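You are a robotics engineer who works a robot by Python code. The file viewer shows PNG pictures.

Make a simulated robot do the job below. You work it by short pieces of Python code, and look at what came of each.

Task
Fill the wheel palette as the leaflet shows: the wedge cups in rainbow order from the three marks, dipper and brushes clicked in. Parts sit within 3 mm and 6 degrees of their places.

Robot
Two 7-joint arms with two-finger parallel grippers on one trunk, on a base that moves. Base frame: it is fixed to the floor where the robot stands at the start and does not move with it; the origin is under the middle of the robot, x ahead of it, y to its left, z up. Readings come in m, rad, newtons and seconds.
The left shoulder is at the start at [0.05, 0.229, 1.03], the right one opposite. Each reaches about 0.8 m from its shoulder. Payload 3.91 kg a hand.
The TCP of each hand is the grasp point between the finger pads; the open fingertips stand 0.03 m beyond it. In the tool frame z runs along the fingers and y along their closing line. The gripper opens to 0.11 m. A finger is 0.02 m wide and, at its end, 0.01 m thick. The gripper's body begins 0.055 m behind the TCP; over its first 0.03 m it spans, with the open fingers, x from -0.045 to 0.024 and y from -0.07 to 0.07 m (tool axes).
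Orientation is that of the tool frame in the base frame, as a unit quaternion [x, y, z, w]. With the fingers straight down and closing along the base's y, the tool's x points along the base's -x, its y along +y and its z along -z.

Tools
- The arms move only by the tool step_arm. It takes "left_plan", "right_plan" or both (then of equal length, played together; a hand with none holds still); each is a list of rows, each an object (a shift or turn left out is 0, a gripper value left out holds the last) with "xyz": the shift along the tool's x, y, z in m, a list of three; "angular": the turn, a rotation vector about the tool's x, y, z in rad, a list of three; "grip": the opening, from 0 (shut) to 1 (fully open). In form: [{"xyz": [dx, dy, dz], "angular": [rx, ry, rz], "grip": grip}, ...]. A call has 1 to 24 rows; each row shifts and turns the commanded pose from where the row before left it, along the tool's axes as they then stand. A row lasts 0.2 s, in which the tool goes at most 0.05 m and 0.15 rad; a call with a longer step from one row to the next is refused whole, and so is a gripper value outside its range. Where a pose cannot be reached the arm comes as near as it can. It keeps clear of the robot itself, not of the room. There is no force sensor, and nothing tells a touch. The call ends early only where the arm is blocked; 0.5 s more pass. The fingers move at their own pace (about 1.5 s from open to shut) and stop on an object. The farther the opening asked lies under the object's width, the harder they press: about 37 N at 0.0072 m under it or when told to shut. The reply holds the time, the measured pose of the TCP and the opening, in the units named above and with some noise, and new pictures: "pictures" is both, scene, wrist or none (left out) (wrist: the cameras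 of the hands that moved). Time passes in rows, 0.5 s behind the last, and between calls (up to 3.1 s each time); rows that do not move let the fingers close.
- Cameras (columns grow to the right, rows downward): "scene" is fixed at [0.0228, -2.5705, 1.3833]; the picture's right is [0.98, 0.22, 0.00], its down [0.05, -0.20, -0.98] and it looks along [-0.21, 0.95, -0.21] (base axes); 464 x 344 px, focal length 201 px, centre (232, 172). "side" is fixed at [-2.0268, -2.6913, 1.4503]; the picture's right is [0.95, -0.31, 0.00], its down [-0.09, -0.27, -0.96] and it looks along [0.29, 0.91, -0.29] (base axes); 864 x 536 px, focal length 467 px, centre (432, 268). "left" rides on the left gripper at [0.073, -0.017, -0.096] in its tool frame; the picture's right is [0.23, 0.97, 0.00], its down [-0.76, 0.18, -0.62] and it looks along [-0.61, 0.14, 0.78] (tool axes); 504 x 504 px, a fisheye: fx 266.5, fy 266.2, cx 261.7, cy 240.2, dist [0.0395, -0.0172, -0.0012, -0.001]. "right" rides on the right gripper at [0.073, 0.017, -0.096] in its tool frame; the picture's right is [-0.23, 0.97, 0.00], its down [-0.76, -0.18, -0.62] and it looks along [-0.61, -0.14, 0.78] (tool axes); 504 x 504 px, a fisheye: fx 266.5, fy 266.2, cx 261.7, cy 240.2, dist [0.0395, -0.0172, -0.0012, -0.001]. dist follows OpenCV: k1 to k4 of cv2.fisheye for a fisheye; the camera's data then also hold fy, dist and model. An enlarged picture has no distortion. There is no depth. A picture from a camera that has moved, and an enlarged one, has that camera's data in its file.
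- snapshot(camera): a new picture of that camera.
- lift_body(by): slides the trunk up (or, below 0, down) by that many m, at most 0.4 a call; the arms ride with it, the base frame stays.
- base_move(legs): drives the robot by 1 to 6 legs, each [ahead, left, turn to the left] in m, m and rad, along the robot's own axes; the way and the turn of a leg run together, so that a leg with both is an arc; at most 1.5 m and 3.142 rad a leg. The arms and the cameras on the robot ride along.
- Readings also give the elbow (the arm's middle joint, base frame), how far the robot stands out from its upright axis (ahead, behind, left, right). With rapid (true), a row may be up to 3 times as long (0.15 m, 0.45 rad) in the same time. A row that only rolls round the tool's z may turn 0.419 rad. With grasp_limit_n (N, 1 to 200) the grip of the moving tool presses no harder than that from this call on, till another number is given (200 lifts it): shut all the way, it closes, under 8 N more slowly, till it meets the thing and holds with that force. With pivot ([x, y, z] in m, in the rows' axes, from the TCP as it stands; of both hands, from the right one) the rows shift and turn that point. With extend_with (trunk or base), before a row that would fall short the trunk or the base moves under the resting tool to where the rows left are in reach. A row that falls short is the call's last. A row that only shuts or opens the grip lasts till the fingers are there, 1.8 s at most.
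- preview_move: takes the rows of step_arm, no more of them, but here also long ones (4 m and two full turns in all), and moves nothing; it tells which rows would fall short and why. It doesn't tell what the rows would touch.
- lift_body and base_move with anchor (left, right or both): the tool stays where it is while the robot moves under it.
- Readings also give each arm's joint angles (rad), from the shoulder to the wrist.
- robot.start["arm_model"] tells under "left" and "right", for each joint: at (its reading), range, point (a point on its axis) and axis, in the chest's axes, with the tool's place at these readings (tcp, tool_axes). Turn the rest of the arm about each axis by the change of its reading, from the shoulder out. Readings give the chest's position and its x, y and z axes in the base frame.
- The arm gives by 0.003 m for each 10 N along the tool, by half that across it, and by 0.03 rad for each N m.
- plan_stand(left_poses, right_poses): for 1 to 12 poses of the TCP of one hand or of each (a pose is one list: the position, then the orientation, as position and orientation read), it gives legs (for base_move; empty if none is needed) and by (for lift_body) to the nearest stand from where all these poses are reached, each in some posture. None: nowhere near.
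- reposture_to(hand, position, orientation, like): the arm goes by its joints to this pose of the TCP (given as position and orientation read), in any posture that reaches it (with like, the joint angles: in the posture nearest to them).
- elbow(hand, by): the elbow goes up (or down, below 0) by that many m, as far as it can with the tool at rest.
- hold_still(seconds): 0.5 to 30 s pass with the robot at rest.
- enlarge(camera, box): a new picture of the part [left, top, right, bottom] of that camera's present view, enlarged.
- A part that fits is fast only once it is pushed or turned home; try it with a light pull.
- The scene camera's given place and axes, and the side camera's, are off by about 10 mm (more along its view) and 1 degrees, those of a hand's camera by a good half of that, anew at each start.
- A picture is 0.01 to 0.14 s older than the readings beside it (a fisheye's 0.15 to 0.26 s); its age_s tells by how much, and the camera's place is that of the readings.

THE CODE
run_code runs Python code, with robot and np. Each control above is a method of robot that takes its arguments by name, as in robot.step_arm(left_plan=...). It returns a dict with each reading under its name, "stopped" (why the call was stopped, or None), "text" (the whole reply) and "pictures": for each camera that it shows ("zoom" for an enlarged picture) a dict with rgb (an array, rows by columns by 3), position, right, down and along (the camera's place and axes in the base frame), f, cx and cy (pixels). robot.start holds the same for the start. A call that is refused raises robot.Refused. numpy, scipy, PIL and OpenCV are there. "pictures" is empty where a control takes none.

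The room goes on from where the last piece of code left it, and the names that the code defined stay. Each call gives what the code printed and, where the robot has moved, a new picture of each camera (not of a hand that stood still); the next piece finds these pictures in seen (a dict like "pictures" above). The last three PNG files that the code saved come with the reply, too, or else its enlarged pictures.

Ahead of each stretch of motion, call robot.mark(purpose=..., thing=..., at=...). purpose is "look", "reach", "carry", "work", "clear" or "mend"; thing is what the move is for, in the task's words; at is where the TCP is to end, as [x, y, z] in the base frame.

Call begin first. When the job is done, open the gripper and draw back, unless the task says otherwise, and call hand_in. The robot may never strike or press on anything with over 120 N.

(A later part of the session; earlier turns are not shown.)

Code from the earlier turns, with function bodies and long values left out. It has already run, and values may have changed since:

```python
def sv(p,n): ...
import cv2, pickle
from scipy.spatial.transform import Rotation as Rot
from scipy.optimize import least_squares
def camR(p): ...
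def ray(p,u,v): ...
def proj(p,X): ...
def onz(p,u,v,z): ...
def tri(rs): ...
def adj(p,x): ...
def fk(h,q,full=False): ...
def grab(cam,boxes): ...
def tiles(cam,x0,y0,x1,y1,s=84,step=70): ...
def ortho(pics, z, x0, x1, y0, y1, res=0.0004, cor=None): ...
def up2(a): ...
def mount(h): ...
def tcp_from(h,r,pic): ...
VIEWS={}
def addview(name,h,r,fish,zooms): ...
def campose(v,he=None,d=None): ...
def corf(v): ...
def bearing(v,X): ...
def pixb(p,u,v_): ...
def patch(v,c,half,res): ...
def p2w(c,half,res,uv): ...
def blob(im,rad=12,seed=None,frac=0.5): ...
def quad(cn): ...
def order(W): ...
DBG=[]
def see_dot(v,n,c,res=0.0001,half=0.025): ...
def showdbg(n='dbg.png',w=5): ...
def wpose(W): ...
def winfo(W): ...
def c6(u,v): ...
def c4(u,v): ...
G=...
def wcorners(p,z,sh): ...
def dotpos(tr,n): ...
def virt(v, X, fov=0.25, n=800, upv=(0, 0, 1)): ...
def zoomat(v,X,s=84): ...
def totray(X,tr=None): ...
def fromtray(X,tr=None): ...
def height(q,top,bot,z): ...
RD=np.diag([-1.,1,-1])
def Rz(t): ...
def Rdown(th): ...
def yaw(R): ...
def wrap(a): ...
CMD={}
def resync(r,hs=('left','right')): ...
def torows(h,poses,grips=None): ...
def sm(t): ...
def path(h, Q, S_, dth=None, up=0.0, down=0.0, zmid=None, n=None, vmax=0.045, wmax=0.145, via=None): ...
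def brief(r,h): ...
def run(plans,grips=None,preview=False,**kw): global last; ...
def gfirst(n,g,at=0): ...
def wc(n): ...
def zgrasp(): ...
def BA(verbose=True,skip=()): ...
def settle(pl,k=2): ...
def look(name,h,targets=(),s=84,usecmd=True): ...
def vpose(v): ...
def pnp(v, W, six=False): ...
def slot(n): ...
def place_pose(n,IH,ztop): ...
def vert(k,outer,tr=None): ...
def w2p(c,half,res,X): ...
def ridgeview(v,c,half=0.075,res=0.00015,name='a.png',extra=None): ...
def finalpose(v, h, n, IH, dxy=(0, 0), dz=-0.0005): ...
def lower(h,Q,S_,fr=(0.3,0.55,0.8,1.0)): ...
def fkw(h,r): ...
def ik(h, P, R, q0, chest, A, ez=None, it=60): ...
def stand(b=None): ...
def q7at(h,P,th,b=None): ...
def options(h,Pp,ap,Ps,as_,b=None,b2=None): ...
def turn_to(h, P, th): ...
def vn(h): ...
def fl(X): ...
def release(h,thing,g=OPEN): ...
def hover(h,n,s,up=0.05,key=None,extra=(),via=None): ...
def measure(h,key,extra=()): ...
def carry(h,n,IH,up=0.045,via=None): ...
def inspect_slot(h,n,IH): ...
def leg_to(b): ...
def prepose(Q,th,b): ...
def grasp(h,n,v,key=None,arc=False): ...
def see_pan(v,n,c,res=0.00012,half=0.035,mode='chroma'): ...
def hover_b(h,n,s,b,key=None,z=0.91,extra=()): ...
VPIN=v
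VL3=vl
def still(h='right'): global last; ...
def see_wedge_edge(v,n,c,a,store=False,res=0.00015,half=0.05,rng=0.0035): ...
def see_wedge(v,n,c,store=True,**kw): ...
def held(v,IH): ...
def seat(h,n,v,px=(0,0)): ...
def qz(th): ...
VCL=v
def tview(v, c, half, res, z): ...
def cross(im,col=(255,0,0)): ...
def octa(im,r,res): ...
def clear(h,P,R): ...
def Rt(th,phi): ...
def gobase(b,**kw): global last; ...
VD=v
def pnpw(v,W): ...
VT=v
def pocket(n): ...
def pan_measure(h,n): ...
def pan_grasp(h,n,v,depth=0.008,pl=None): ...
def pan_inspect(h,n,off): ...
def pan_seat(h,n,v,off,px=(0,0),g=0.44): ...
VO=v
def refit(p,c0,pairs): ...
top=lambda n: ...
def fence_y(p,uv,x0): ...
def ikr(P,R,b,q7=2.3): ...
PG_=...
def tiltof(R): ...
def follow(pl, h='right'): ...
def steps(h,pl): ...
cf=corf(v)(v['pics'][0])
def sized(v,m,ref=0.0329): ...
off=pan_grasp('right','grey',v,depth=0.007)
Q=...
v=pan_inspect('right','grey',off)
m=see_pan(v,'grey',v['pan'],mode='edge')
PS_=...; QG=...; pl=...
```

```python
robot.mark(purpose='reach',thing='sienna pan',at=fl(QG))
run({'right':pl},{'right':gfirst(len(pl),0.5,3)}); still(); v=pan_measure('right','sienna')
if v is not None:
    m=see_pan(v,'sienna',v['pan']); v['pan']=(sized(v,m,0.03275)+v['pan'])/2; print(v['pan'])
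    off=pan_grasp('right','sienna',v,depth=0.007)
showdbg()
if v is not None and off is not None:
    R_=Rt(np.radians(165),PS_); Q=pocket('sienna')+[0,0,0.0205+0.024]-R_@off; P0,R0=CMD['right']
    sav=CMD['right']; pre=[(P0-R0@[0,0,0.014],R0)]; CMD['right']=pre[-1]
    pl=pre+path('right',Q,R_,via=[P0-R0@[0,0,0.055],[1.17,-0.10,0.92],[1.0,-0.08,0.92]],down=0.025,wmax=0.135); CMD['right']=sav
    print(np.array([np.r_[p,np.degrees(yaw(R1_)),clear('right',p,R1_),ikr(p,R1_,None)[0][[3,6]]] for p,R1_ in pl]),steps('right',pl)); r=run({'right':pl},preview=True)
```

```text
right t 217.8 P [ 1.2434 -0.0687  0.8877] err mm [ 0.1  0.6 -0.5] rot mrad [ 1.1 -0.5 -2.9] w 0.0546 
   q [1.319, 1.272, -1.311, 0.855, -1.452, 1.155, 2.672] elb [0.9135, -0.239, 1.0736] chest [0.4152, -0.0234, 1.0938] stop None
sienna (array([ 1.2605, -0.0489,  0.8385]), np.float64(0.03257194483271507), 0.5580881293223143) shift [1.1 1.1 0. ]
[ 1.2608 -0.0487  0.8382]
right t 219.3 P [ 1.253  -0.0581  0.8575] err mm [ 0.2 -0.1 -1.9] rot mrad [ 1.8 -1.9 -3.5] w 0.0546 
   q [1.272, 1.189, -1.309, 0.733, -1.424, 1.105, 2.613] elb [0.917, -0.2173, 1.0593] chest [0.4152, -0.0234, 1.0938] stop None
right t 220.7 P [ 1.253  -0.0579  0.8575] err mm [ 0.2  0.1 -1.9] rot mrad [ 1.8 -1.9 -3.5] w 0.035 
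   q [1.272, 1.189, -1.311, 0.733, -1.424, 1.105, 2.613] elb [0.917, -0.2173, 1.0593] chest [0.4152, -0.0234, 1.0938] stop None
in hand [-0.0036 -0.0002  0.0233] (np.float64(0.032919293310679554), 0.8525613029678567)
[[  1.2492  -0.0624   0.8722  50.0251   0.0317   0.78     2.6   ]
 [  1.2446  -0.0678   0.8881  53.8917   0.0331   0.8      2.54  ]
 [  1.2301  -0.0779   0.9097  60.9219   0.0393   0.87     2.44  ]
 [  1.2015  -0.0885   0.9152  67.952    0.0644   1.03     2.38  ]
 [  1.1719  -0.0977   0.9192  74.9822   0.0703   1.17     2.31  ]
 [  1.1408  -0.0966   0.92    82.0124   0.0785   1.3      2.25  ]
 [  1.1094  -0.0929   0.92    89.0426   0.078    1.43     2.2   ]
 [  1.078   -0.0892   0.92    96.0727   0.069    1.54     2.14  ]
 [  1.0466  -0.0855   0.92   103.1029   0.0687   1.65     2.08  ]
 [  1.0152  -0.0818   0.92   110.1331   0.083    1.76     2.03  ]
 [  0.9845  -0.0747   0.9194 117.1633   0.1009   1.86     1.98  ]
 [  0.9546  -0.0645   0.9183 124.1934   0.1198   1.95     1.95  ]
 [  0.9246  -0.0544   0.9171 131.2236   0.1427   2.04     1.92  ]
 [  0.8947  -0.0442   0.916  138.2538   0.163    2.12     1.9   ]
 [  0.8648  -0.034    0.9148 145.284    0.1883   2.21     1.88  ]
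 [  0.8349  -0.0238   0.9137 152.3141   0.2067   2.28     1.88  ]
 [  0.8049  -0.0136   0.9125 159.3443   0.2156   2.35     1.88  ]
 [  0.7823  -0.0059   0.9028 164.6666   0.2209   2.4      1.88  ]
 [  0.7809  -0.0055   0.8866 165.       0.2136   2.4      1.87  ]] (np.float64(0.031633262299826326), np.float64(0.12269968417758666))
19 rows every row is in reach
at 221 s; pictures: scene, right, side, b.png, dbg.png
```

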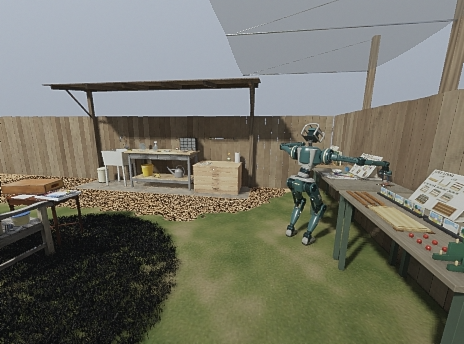

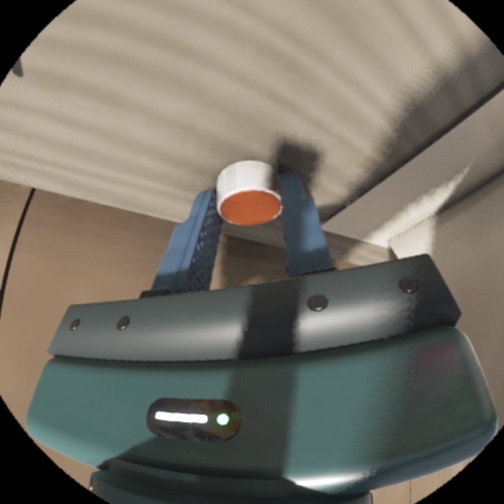

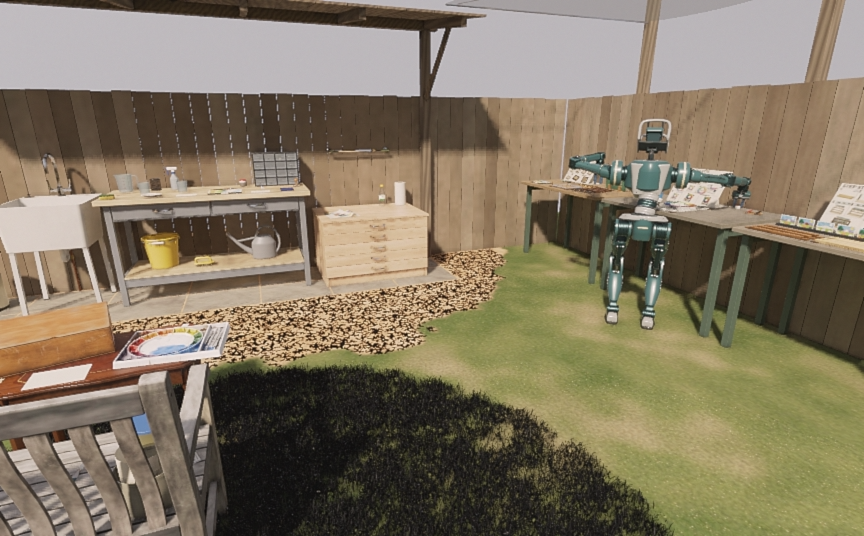

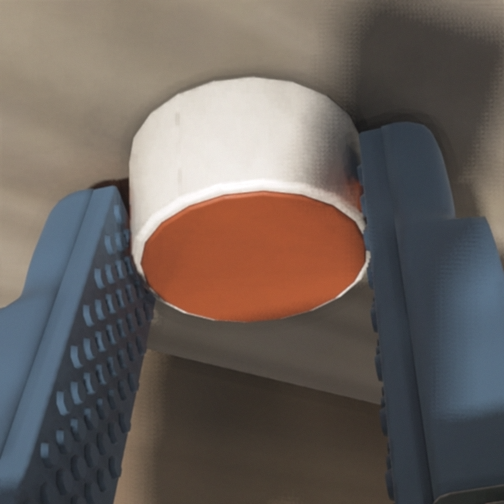

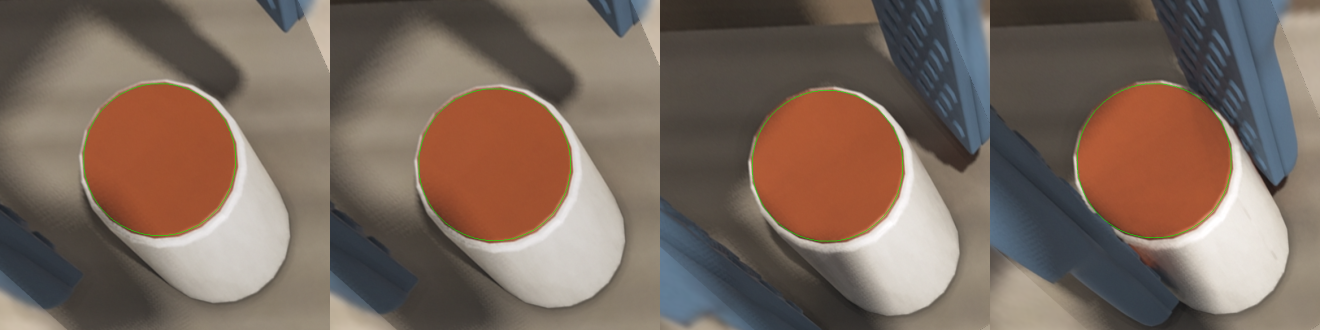

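```python
robot.mark(purpose='carry',thing='sienna pan',at=fl(Q-[0,0,0.024]))
run({'right':pl}); still(); v=pan_inspect('right','sienna',off)
m=see_pan(v,'sienna',v['pan']); showdbg(); print(m,sized(v,m,0.03275),pocket('sienna'))
```

```text
right t 224.9 P [ 0.7821 -0.0051  0.8876] err mm [1.2 0.4 1. ] rot mrad [-3.1 -1.9 -2.1] w 0.035 
   q [1.087, 1.592, -1.22, 2.396, -1.262, 1.333, 1.874] elb [0.867, -0.3243, 1.0927] chest [0.4148, -0.0241, 1.0909] stop None
held (array([ 0.7698, -0.002 ,  0.8672]), np.float64(0.03257804815255448), 0.9385494013678226) [-0.0035 -0.0001  0.0232]
(array([ 0.7698, -0.002 ,  0.8672]), np.float64(0.03257306643013413), 0.9676962736159851) [ 0.7693 -0.0017  0.8667] [ 0.7686 -0.002   0.8223]
at 225 s; pictures: scene, right, side, a.png, dbg.png
```

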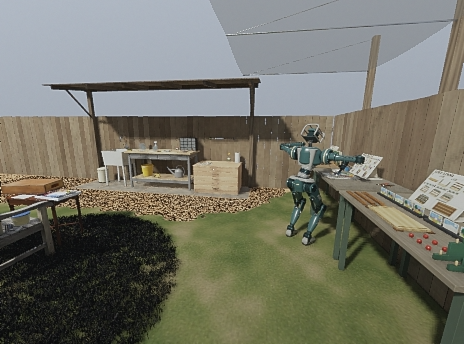

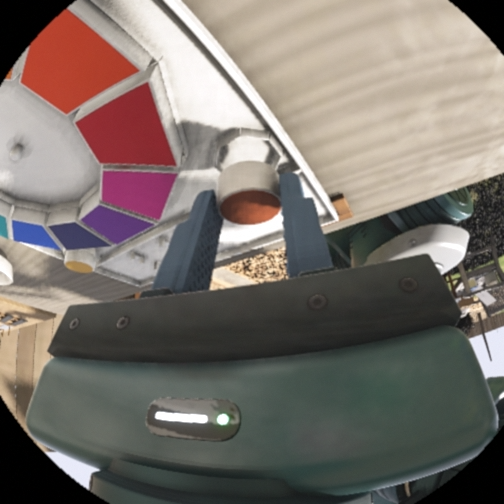

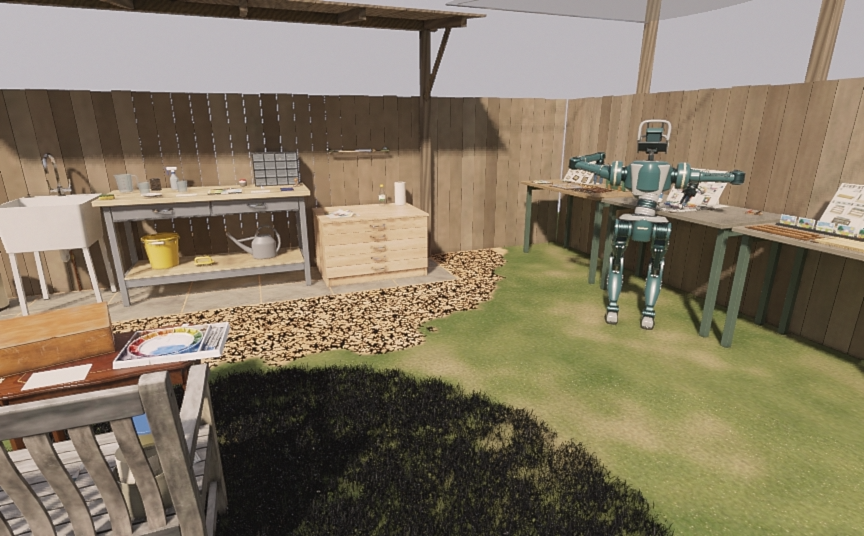

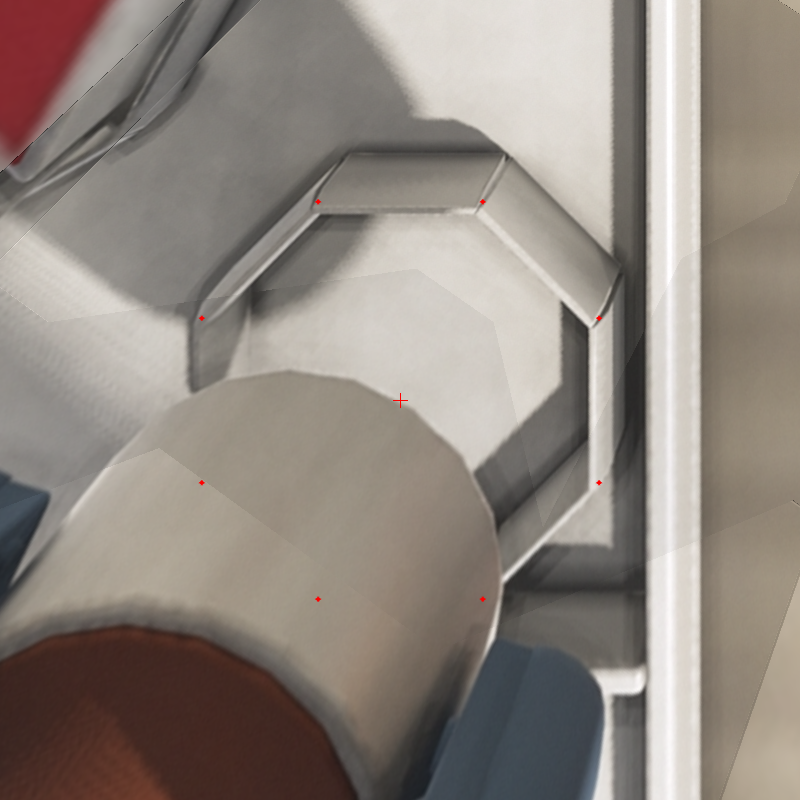

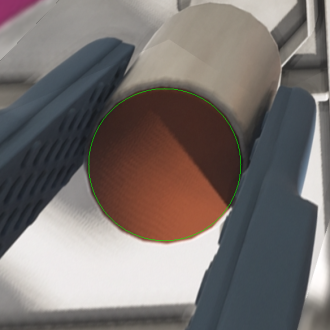

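```python
zoomat(v,fromtray([0,0,0.006]),60); VS=v
pan_seat('right','sienna',v,off,(-5,7))
pin2=np.array([-0.179,-0.107])
ims=[virt(vv,fromtray([0,0,0.005]),0.2,500)['rgb'] for vv in (VS,VT,VCL)]
ims2=[virt(vv,fromtray([*pin2,0.005]),0.2,500)['rgb'] for vv in (VPIN,VCL,VIEWS['R0'])]
sv(np.vstack([np.hstack(ims),np.hstack(ims2)]),'a.png')
```

```text
step mm [ -2.    0.5 -25.6]
right t 226.6 P [ 0.7792 -0.0044  0.8624] err mm [-0.1  0.4  1. ] rot mrad [-0.8  0.5 -3.1] w 0.035 
   q [1.033, 1.576, -1.262, 2.389, -1.333, 1.271, 1.868] elb [0.8724, -0.3211, 1.0877] chest [0.4145, -0.0241, 1.091] stop None
top 0.8426 slip [ 0.  0. -0.] 0.03268999385829284
right t 227.2 P [ 0.7801 -0.0005  0.8628] err mm [0.8 4.3 1.4] rot mrad [ 7.1 -2.6 -2.8] w 0.0477 
   q [1.033, 1.571, -1.26, 2.386, -1.337, 1.267, 1.869] elb [0.8707, -0.3179, 1.0867] chest [0.4147, -0.0236, 1.0909] stop None
at 227 s; pictures: scene, right, side, b.png, a.png
```

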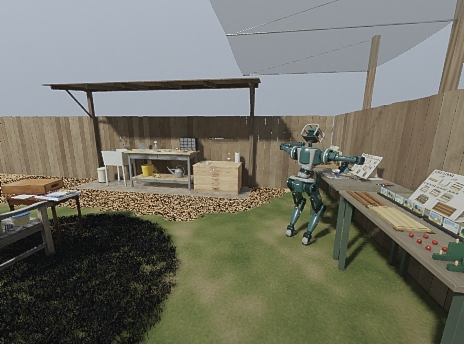

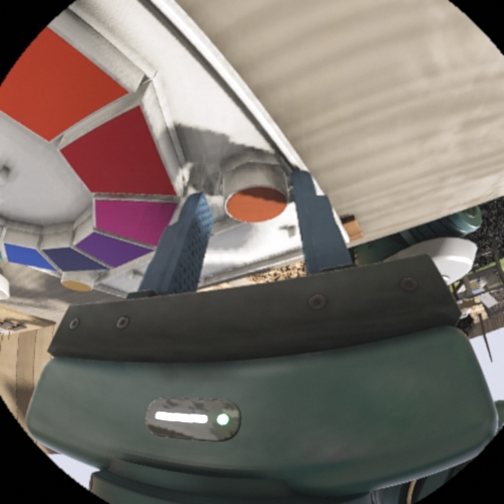

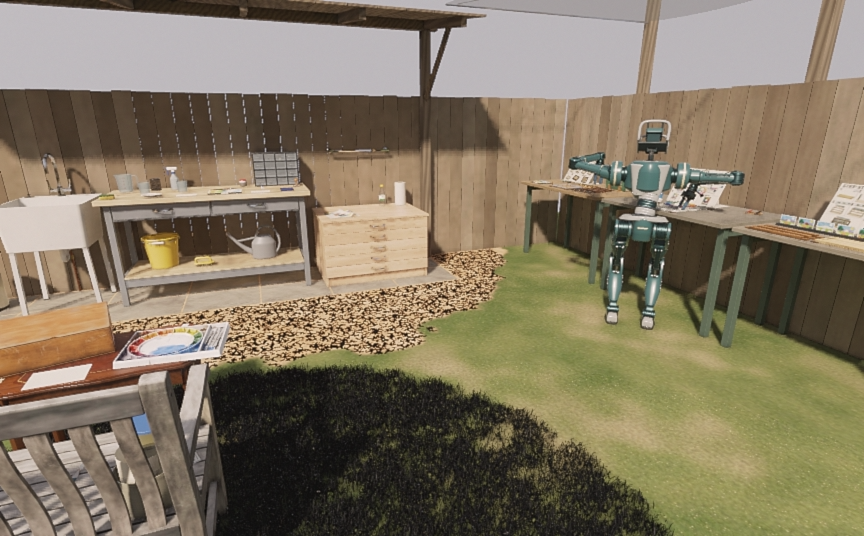

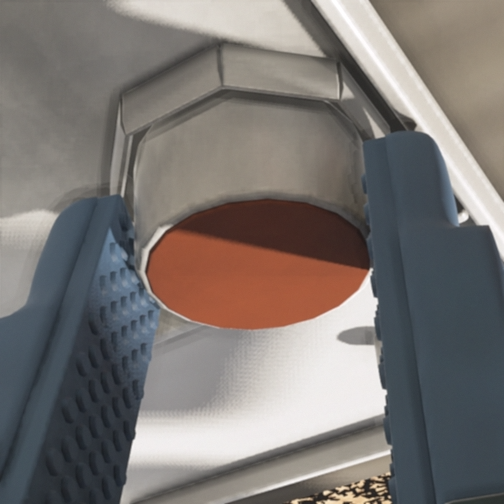

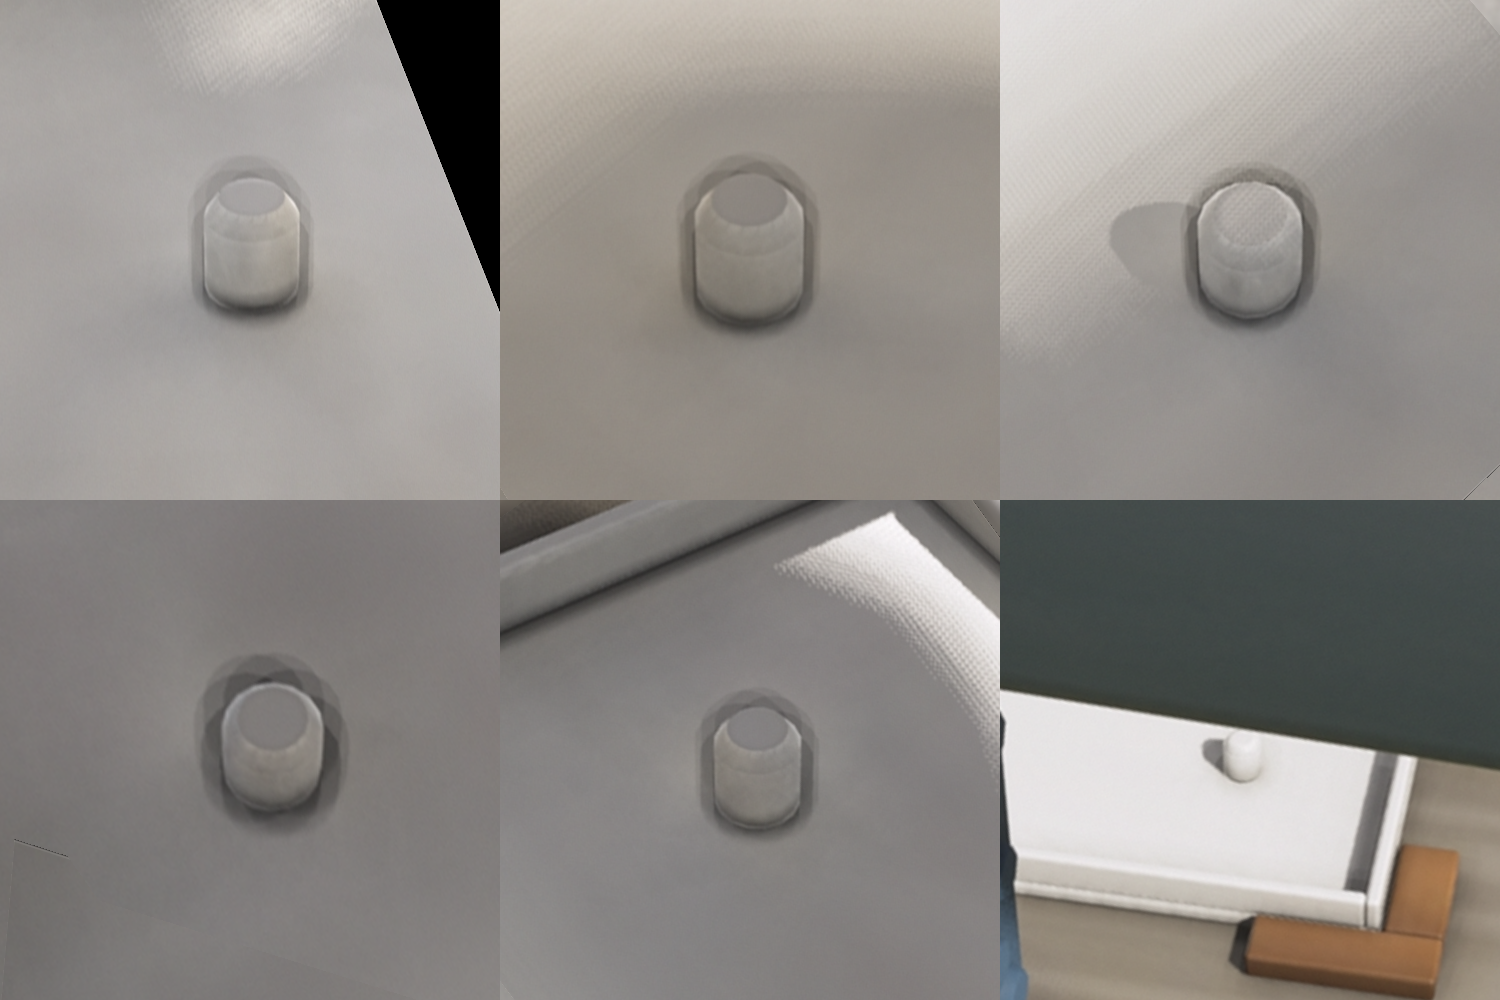

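```python
q=[virt(vv,fromtray([0,0,0.005]),0.2,500) for vv in (VS,VT,VCL)]; X,e=tri([ray(a,*b) for a,b in zip(q,[(251,197),(249,199),(251,213)])]); print(totray(X),e,'d',96/q[0]['f']*np.linalg.norm(X-q[0]['position']))
q=[virt(vv,fromtray([*pin2,0.005]),0.2,500) for vv in (VPIN,VCL,VIEWS['R0'])]; X,e=tri([ray(a,*b) for a,b in zip(q[:2],[(272,220),(258,229)])]); print(totray(X),e,[totray(onz(a,*b,G['tray'][3]+0.009)) for a,b in zip(q,[(272,220),(258,229),(243,238)])])
def rimpts(v,c,r,nrm=(0,0,1),rng=0.002,na=120,arc=None,chan='lum'):
    # bearings of the strongest edge near a circle
    nrm=np.array(nrm,float)/np.linalg.norm(nrm); e1=np.cross([0,1,0],nrm); e1/=np.linalg.norm(e1); e2=np.cross(nrm,e1)
    an=np.linspace(0,2*np.pi,na,endpoint=False) if arc is None else np.radians(np.concatenate([np.arange(a,b,360/na) for a,b in arc]))
    rr=np.arange(r-rng,r+rng,0.00005); U=np.cos(an)[:,None]*e1+np.sin(an)[:,None]*e2; Gd=np.asarray(c)+U[:,None]*rr[None,:,None]
    out=np.zeros(Gd.shape,np.float32); best=np.full(len(an),-1.); cf=corf(v)
    for p in v['pics'][1:]:
        uv=proj(cf(p),Gd).astype(np.float32); H,W=p['rgb'].shape[:2]
        m=np.minimum(np.minimum(uv[...,0],W-1-uv[...,0]),np.minimum(uv[...,1],H-1-uv[...,1])).min(1); m=np.where(m>3,m+p['f']/4,-1); s=(m>best)
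        if s.any(): im=cv2.remap(cv2.GaussianBlur(p['rgb'].astype(np.float32),(0,0),0.8),uv[...,0]-.5,uv[...,1]-.5,cv2.INTER_CUBIC); out[s]=im[s]; best[s]=m[s]
    g=np.linalg.norm(np.gradient(out,axis=1),axis=-1); g[:,:2]=0; g[:,-2:]=0; i=g.argmax(1); ok=(best>0)&(out.min((1,2))>0)
    return Gd[np.arange(len(an)),i][ok]
def fitcircle(obs,c,r,fixz=False,fixr=False,tilt=False):
    def f(x):
        nrm=np.array([x[4],x[5],1.]); nrm/=np.linalg.norm(nrm); out=[]
        for v,Pts in obs:
            o,_=campose(v); d=Pts-o; Y=o+d*(((x[:3]-o)@nrm)/(d@nrm))[:,None]; out.append((np.linalg.norm(Y-x[:3],axis=1)-x[3])*1000)
        return np.r_[np.concatenate(out),(x[2]-c[2])*(1e6 if fixz else 0),(x[3]-r)*(1e6 if fixr else 0),x[4:6]*(1 if tilt else 1e4)]
    so=least_squares(f,np.r_[c,r,0,0],loss='cauchy',f_scale=0.2,x_scale=0.001); return so.x,float(np.median(np.abs(so.fun)))
def showcircle(v,c,r,half,res,nrm=(0,0,1)):
    im=patch(v,np.asarray(c),half,res); nrm=np.array(nrm,float)/np.linalg.norm(nrm); e1=np.cross([0,1,0],nrm); e1/=np.linalg.norm(e1); e2=np.cross(nrm,e1); o,_=campose(v)
    for a in np.linspace(0,2*np.pi,48,endpoint=False):
        X=c+r*(np.cos(a)*e1+np.sin(a)*e2); X=o+(X-o)*(c[2]-o[2])/(X[2]-o[2]); cv2.circle(im,tuple((w2p(c,half,res,X)*16).astype(int)),20,(255,0,0),-1,cv2.LINE_AA,4)
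    return im
c=np.array([0.8615,0.3615,0.852]); r0=0.0562
for it in range(2):
    x,e=fitcircle([(vv,rimpts(vv,c,r0,rng=(0.002,0.001)[it])) for vv in (VL3,VIEWS['L2'],VO,VT)],c,r0); c,r0=x[:3],x[3]; print('dish',x,e)
DISH=x[:4].copy(); a=[showcircle(vv,c,r0,0.07,0.00028) for vv in (VL3,VO,VT)]
X,e=tri([(campose(VL3)[0],(lambda d:d/np.linalg.norm(d))(p2w([1.03,0.497,0.88],0.06,0.0002,[305,315])-campose(VL3)[0])),(campose(VD)[0],(lambda d:d/np.linalg.norm(d))(p2w([1.03,0.497,0.88],0.06,0.0002,[268,290])-campose(VD)[0]))]); print(X,e)
c=X; r0=0.0252
for it in range(2):
    x,e=fitcircle([(vv,rimpts(vv,c,r0,rng=(0.0015,0.0008)[it])) for vv in (VL3,VIEWS['L2'],VD)],c,r0); c,r0=x[:3],x[3]; print('dipper',x,e)
DIP=x[:4].copy(); b=[showcircle(vv,c,r0,0.035,0.00014) for vv in (VL3,VIEWS['L2'],VD)]
sv(np.vstack([np.hstack([i[:500,:500] for i in a]),np.hstack([i[:500,:500] for i in b])]),'a.png')
```

```text
[0.0001 0.     0.0103] [0.0001, 0.0001, 0.0001] d 0.007970620429509667
[-0.1788 -0.1052  0.0095] [0.0001, 0.0001] [array([-0.1791, -0.1051,  0.009 ]), array([-0.1789, -0.1056,  0.009 ]), array([-0.18  , -0.1057,  0.009 ])]
dish [ 0.8611  0.3616  0.8513  0.0568 -0.      0.    ] 0.23407200935917152
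dish [ 0.8611  0.3616  0.8513  0.0568 -0.     -0.    ] 0.1880443297012889
[1.0311 0.4972 0.8746] [0.0004, 0.0004]
dipper [ 1.0315  0.4977  0.8748  0.0255 -0.      0.    ] 0.40251784885269104
dipper [1.0316 0.4978 0.8746 0.0257 0.     0.    ] 0.28193056537421934
at 227 s; pictures: a.png
```

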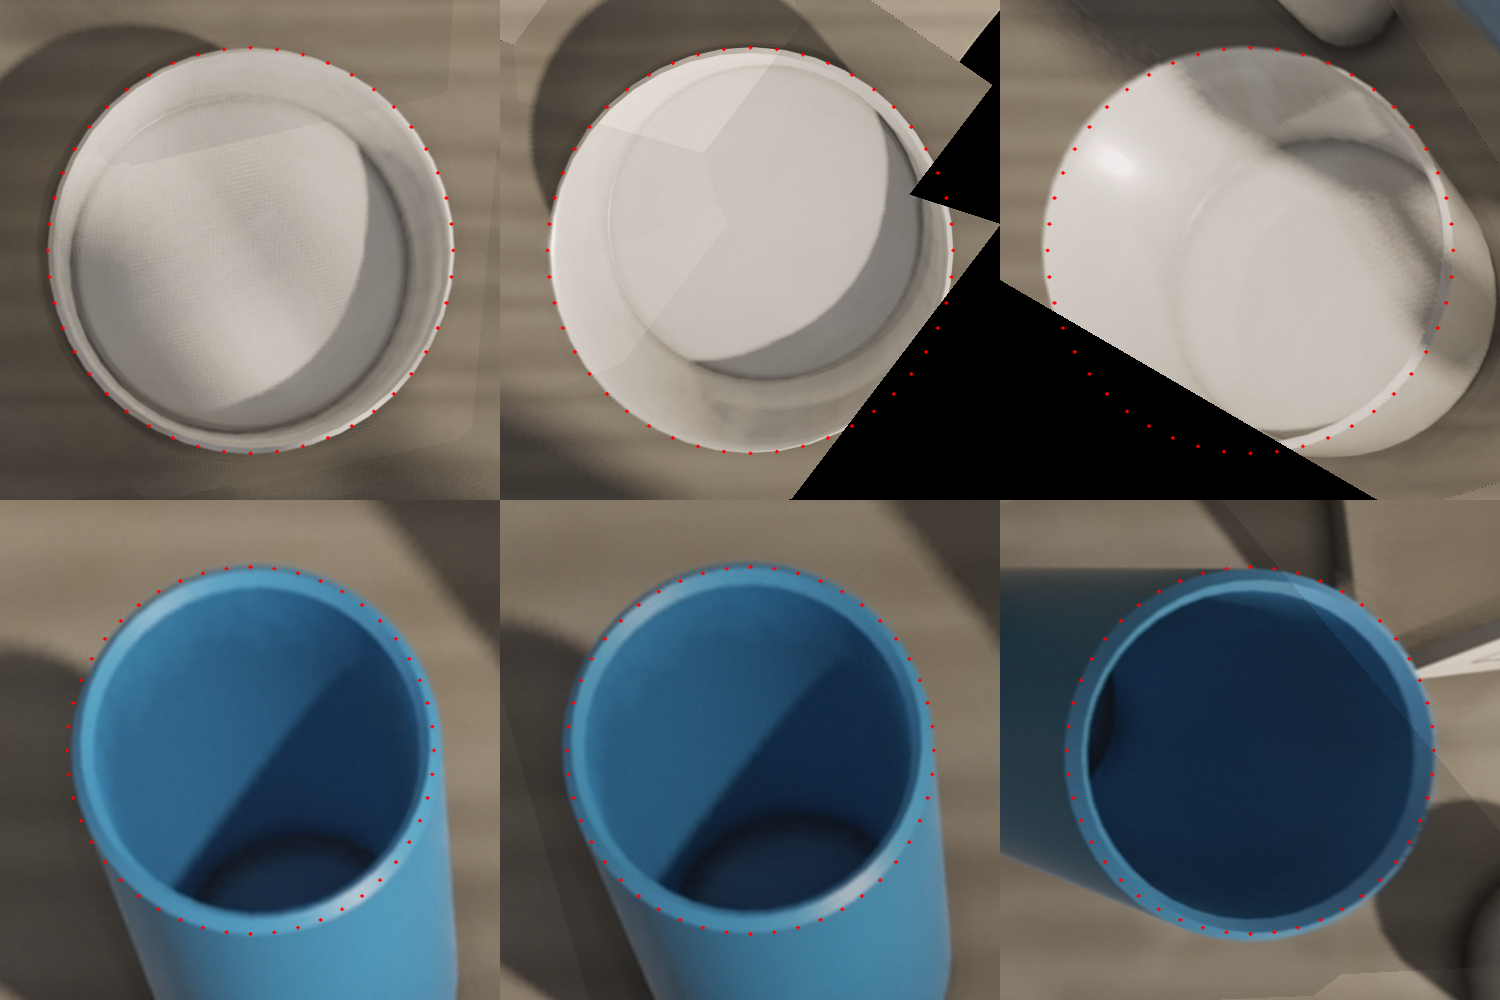

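```python
PIN2=np.array([-0.179,-0.1053]); E_=(0.40,0.13,-0.45); SLP=np.radians(18)
def Rwall(th): return Rz(th)@Rot.from_euler('x',-SLP).as_matrix()@RD
def dishgrip(c,th,depth=0.012):
    R=Rwall(th); return np.asarray(c[:3])+0.0558*(Rz(th)@[0,1,0])+(depth-0.03)*R[:,2],R
PG,RG=dishgrip(DISH,0); Qh=PG-0.045*RG[:,2]
Qp,tp=prepose(Qh,0,E_); ch,A=stand(); Qr=ch+A@[0.38,-0.34,0]; Qr[2]=0.98
print(PG,Qp,np.degrees(tp),Qr,leg_to(E_))
P0,R0=CMD['right']; sav=CMD['right']; pre=[(P0+[0.002,0,0.018],R0)]; CMD['right']=pre[-1]
pr=pre+path('right',Qr,Rdown(np.radians(160)),up=0.03,n=9); CMD['right']=sav
pl=path('left',Qp,Rwall(tp),n=10); print(steps('right',pr),steps('left',pl))
r=run({'left':pl,'right':pr},preview=True)
cb,Ab=stand(E_)
for P,R in [(PG,RG),dishgrip(fromtray([0,0,0.032]),0)]+[(np.r_[DIP[:2],0.88],Rdown(np.radians(t))) for t in (-90,-60,-45,-20,0)]+[(fromtray([*PIN2,0.06]),Rdown(np.radians(t))) for t in (30,-100)]:
    q,e,el=ik('left',P,R,[1.8,0.8,-1.8,1.5,1.55,-1.4,0.5],cb,Ab,ez=1.12); print(P,q.round(2),round(e,4),round(float(clear('left',P,R)),3))
```

```text
[0.8611 0.423  0.8684] [0.2327 0.4996 0.9112] 75.53664926334774 [0.9197 0.0468 0.98  ] [0.01885290077896177, 0.16499641150474373, -1.3183632355695674]
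(np.float64(0.024482750586898874), np.float64(0.06381830448810505)) (np.float64(0.022459950171875118), np.float64(0.056572359586062104))
10 rows every row is in reach
[0.8611 0.423  0.8684] [ 1.24  1.91 -1.47  2.01  1.87 -1.18  0.46] 0.0 0.163
[0.875  0.1767 0.8714] [ 1.87  1.2  -2.05  2.09  1.66 -1.04  1.28] 0.0 0.157
[1.0316 0.4978 0.88  ] [ 2.14  1.37 -2.36  1.23  1.75 -1.39 -1.31] 0.0 0.023
[1.0316 0.4978 0.88  ] [ 2.14  1.37 -2.36  1.23  1.75 -1.39 -0.79] 0.0 0.048
[1.0316 0.4978 0.88  ] [ 2.14  1.37 -2.36  1.23  1.75 -1.39 -0.53] 0.0 0.049
[1.0316 0.4978 0.88  ] [ 2.14  1.37 -2.36  1.23  1.75 -1.39 -0.09] 0.0 0.034
[1.0316 0.4978 0.88  ] [ 2.14  1.37 -2.36  1.23  1.75 -1.39  0.26] 0.0 0.021
[0.7014 0.0015 0.8823] [ 1.68  0.33 -1.74  2.05  1.6  -1.41  2.68] 0.0 0.335
[0.7014 0.0015 0.8823] [ 1.68  0.33 -1.74  2.05  1.6  -1.41  0.41] 0.0 0.328
at 227 s; pictures: scene, side
```

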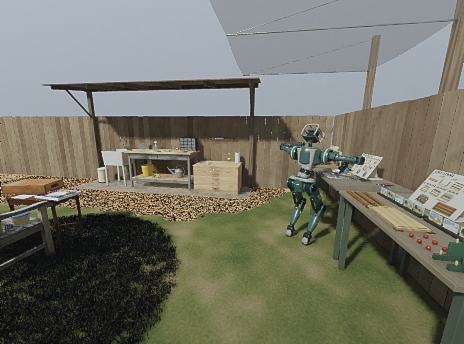

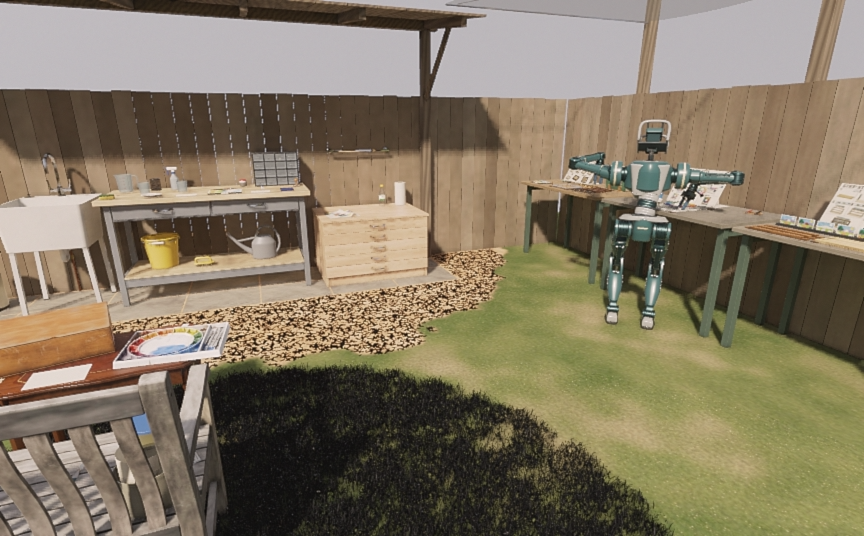

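```python
robot.mark(purpose='reach',thing='mixing dish',at=fl(PG))
run({'left':pl,'right':pr},{'left':gfirst(10,0.2,1),'right':gfirst(10,0.3,4)}); gobase(E_)
def dishlook(c,h='left'):
    v=look(vn(h),h,[np.asarray(c)+0.05*np.array([np.cos(a),np.sin(a),0]) for a in np.arange(8)*np.pi/4],130); return v
v=dishlook(DISH[:3]); VDH=v
x,e=fitcircle([(v,rimpts(v,DISH[:3],DISH[3],rng=0.0025))],DISH[:3],DISH[3],fixr=True); print(x,e)
sv(showcircle(v,x[:3],x[3],0.075,0.00018),'a.png')
```

```text
left t 229.6 P [0.2324 0.4989 0.91  ] err mm [-0.3 -0.7 -1.2] rot mrad [-4.7  1.3  1.9] w 0.0221 
   q [2.066, 1.977, -1.897, 1.995, 1.728, -1.62, 0.525] elb [-0.008, 0.2814, 1.033] chest [0.415, -0.023, 1.0896] stop None
right t 229.6 P [0.9195 0.0466 0.9805] err mm [-0.2 -0.2  0.5] rot mrad [ 2.7  3.6 -2.6] w 0.0326 
   q [1.375, 1.276, -1.07, 2.026, -1.478, 1.873, 1.969] elb [0.9125, -0.2399, 1.0764] chest [0.415, -0.023, 1.0896] stop None
base [0.4004, 0.1284, 1.0895] [0.4029, 0.1292, -0.45] None R [0.5939, -0.3429, 0.9801] L [0.86, 0.4352, 0.9108] t 233.3
[0.8597 0.3626 0.852  0.0568 0.     0.    ] 0.11239078812686626
at 233 s; pictures: scene, right, left, side, a.png
```

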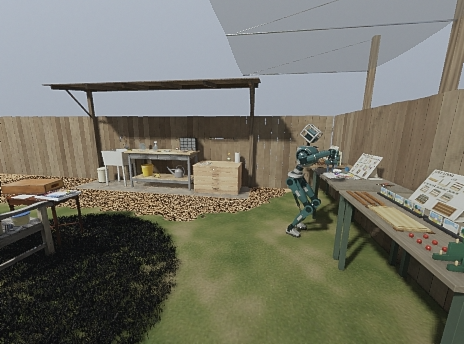

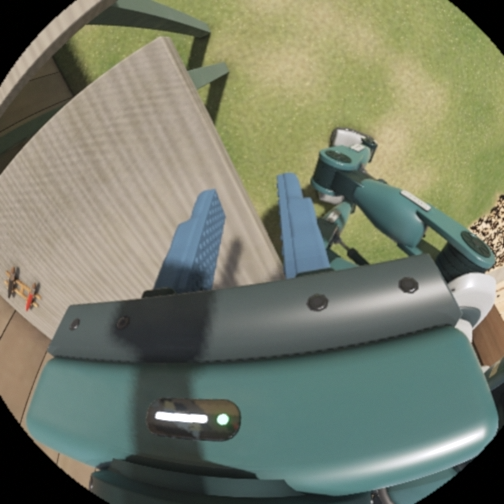

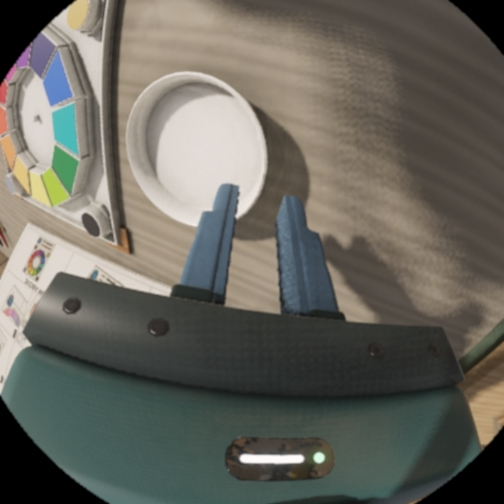

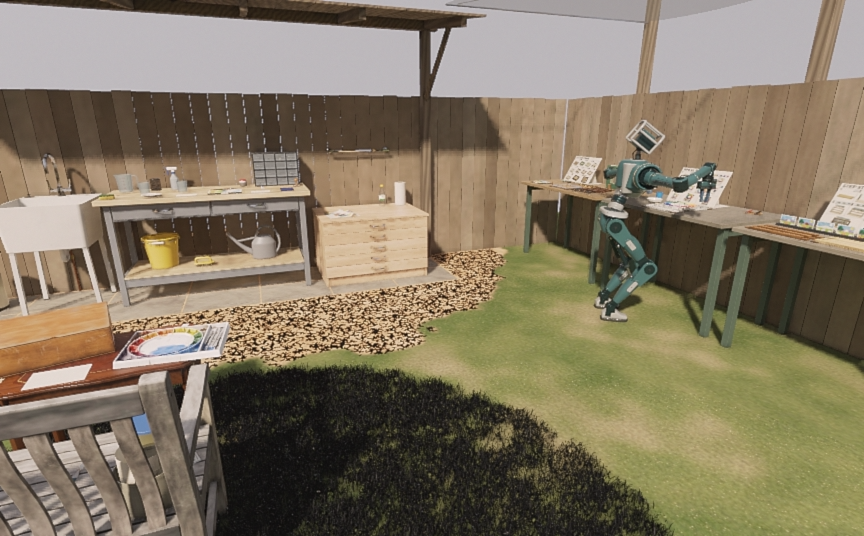

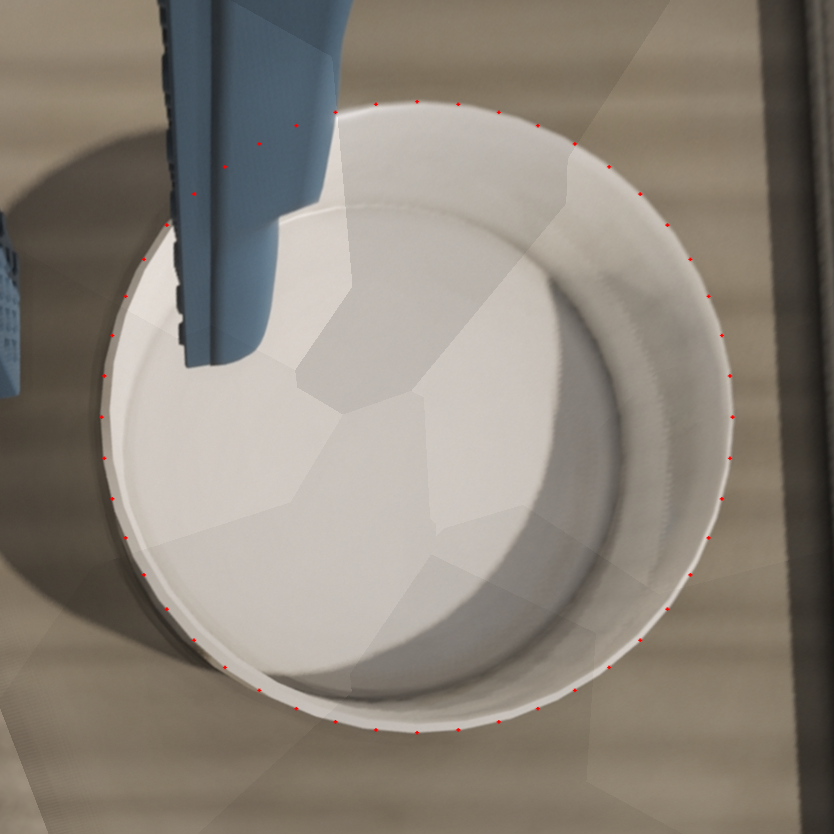

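```python
SLP=np.radians(19); P,R=vpose(v); PG,RG=dishgrip(x[:3],0); Q=CMD['left'][0]+PG-P; S_=RG@R.T@CMD['left'][1]; S_=Rot.from_matrix([S_,RG]).mean().as_matrix(); XD=x.copy()
pl=[(Q-d*S_[:,2],S_) for d in (0.035,0.02,0.008,0.002,0)]
robot.mark(purpose='reach',thing='mixing dish',at=fl(Q))
r=run({'left':pl})
v=dishlook(XD[:3]); x,e=fitcircle([(v,rimpts(v,XD[:3],XD[3],rng=0.0025))],XD[:3],XD[3],fixr=True); print(x,e)
if np.linalg.norm(x[:2]-XD[:2])<0.003 and e<0.4 and r['left_position'][2]-Q[2]<0.004:
    r=run({'left':[CMD['left']]},{'left':[0.0]},grasp_limit_n=40)
    v=dishlook(XD[:3]); x,e=fitcircle([(v,rimpts(v,XD[:3],XD[3],rng=0.003))],XD[:3],XD[3],fixr=True,tilt=True); print(x,e)
sv(showcircle(v,x[:3],x[3],0.075,0.00018,[x[4],x[5],1]),'a.png')
```

```text
left t 234.5 P [0.8589 0.4246 0.8691] err mm [-0.2  0.1 -0.5] rot mrad [ 2.1 -0.4  4. ] w 0.0221 
   q [2.018, 1.981, -2.005, 2.007, 1.693, -1.463, 0.504] elb [0.5903, 0.6138, 1.0362] chest [0.4005, 0.1285, 1.0895] stop None
[ 0.8604  0.3623  0.8504  0.0568 -0.      0.    ] 0.09088585264594232
left t 235.3 P [0.8588 0.4247 0.8686] err mm [-0.3  0.2 -1. ] rot mrad [ 4.4 -0.4  4. ] w 0.0034 
   q [2.018, 1.979, -2.007, 2.007, 1.691, -1.461, 0.506] elb [0.5903, 0.6138, 1.0362] chest [0.4006, 0.1285, 1.0895] stop None
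[0.8623 0.3642 0.8521 0.0568 0.0033 0.0387] 0.08200603298516573
at 235 s; pictures: scene, left, side, a.png
```

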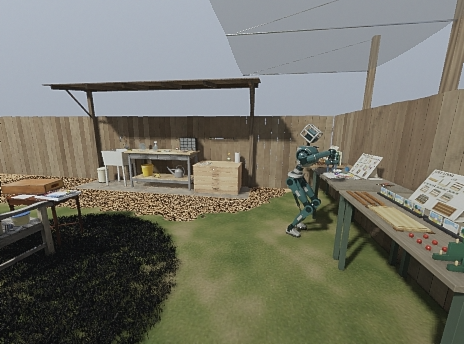

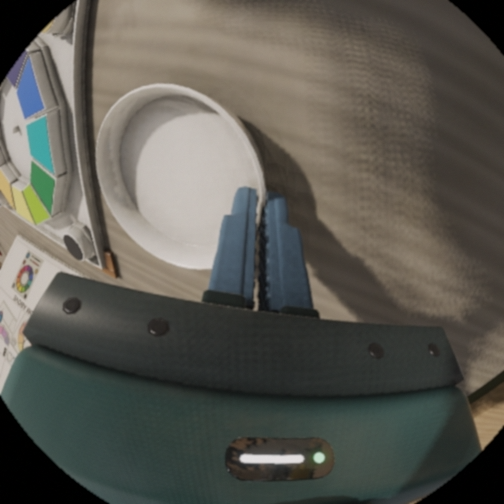

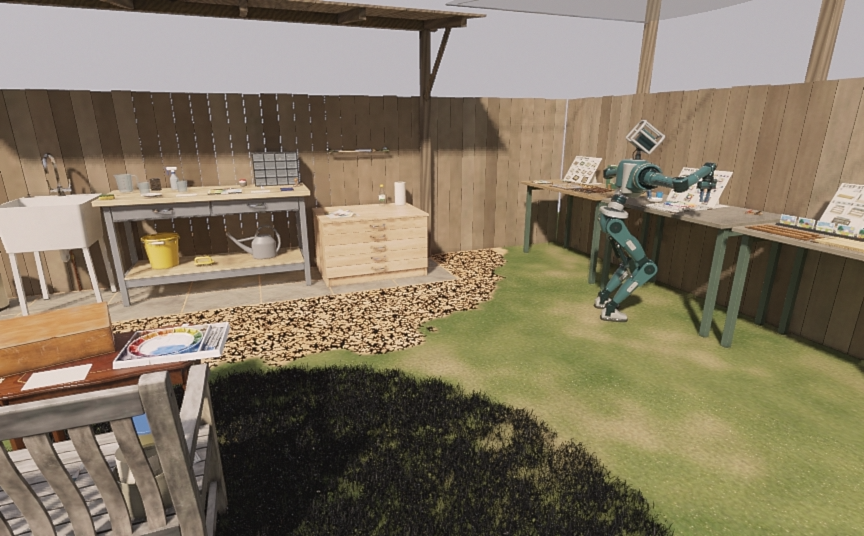

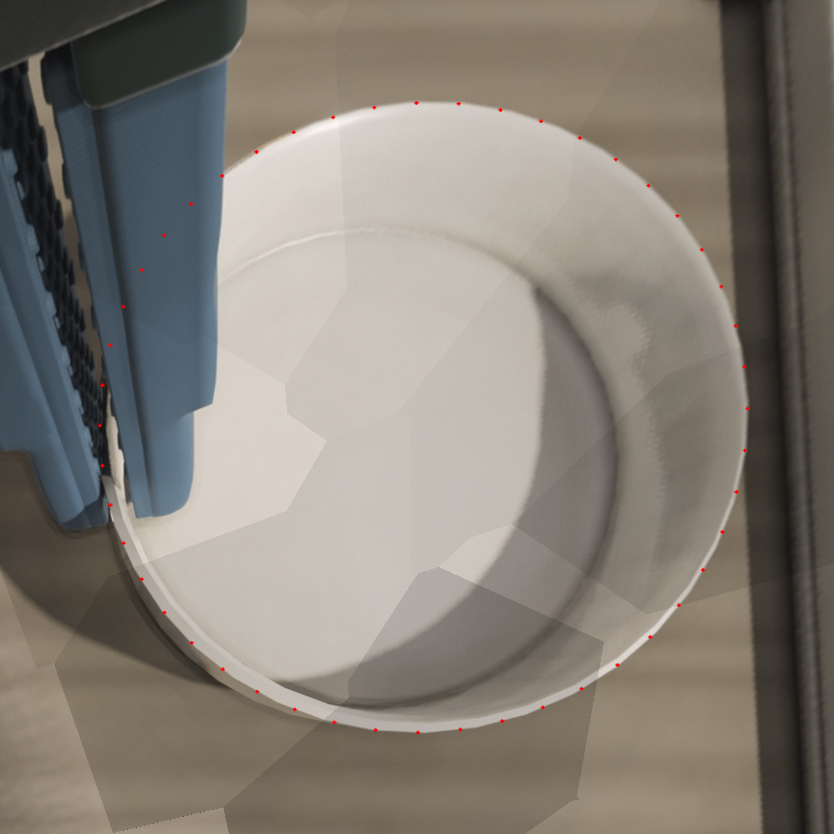

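```python
P,R=vpose(v); DOFF=R.T@(x[:3]-P); DN=R.T@(np.r_[x[4:6],1]/np.linalg.norm(np.r_[x[4:6],1]))
def level(n):
    n=n/np.linalg.norm(n); a=np.cross(n,[0,0,1]); s=np.linalg.norm(a); return Rot.from_rotvec(a/max(s,1e-12)*np.arcsin(s)).as_matrix()
Lv=Rot.from_rotvec(0.7*Rot.from_matrix(level(R@DN)).as_rotvec()).as_matrix(); S_=Lv@CMD['left'][1]
Ch=fromtray([0,0,0.032+0.020]); Q=Ch-S_@DOFF
pl=path('left',Q,S_,up=0.052,down=0.028,vmax=0.035); r=run({'left':pl},preview=True)
if 'every row' in r['text']:
    robot.mark(purpose='carry',thing='mixing dish',at=fl(Q-[0,0,0.02]))
    run({'left':pl}); still('left'); v=dishlook(Ch); P,R=vpose(v); c=P+R@DOFF; n=R@DN
    for rg in (0.004,0.0015):
        x,e=fitcircle([(v,rimpts(v,c,DISH[3],n,rng=rg))],c,DISH[3],fixr=True,tilt=True); c=x[:3]; n=np.r_[x[4:6],1]
    print(x,e,R.T@(c-P),DOFF); sv(showcircle(v,x[:3],x[3],0.085,0.0002,n),'a.png')
```

```text
11 rows every row is in reach
left t 238.0 P [0.8748 0.1743 0.8915] err mm [ 2.3 -1.1 -0.4] rot mrad [ 1.6 -0.1  4.3] w 0.0034 
   q [1.923, 1.197, -2.042, 2.103, 1.688, -1.093, 1.299] elb [0.7801, 0.5115, 1.1274] chest [0.4018, 0.1276, 1.0903] stop None
[0.8767 0.1166 0.8733 0.0568 0.0075 0.02  ] 0.194858527186436 [-0.0023 -0.0508  0.0339] [-0.0024 -0.052   0.0348]
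at 238 s; pictures: scene, left, side, a.png
```

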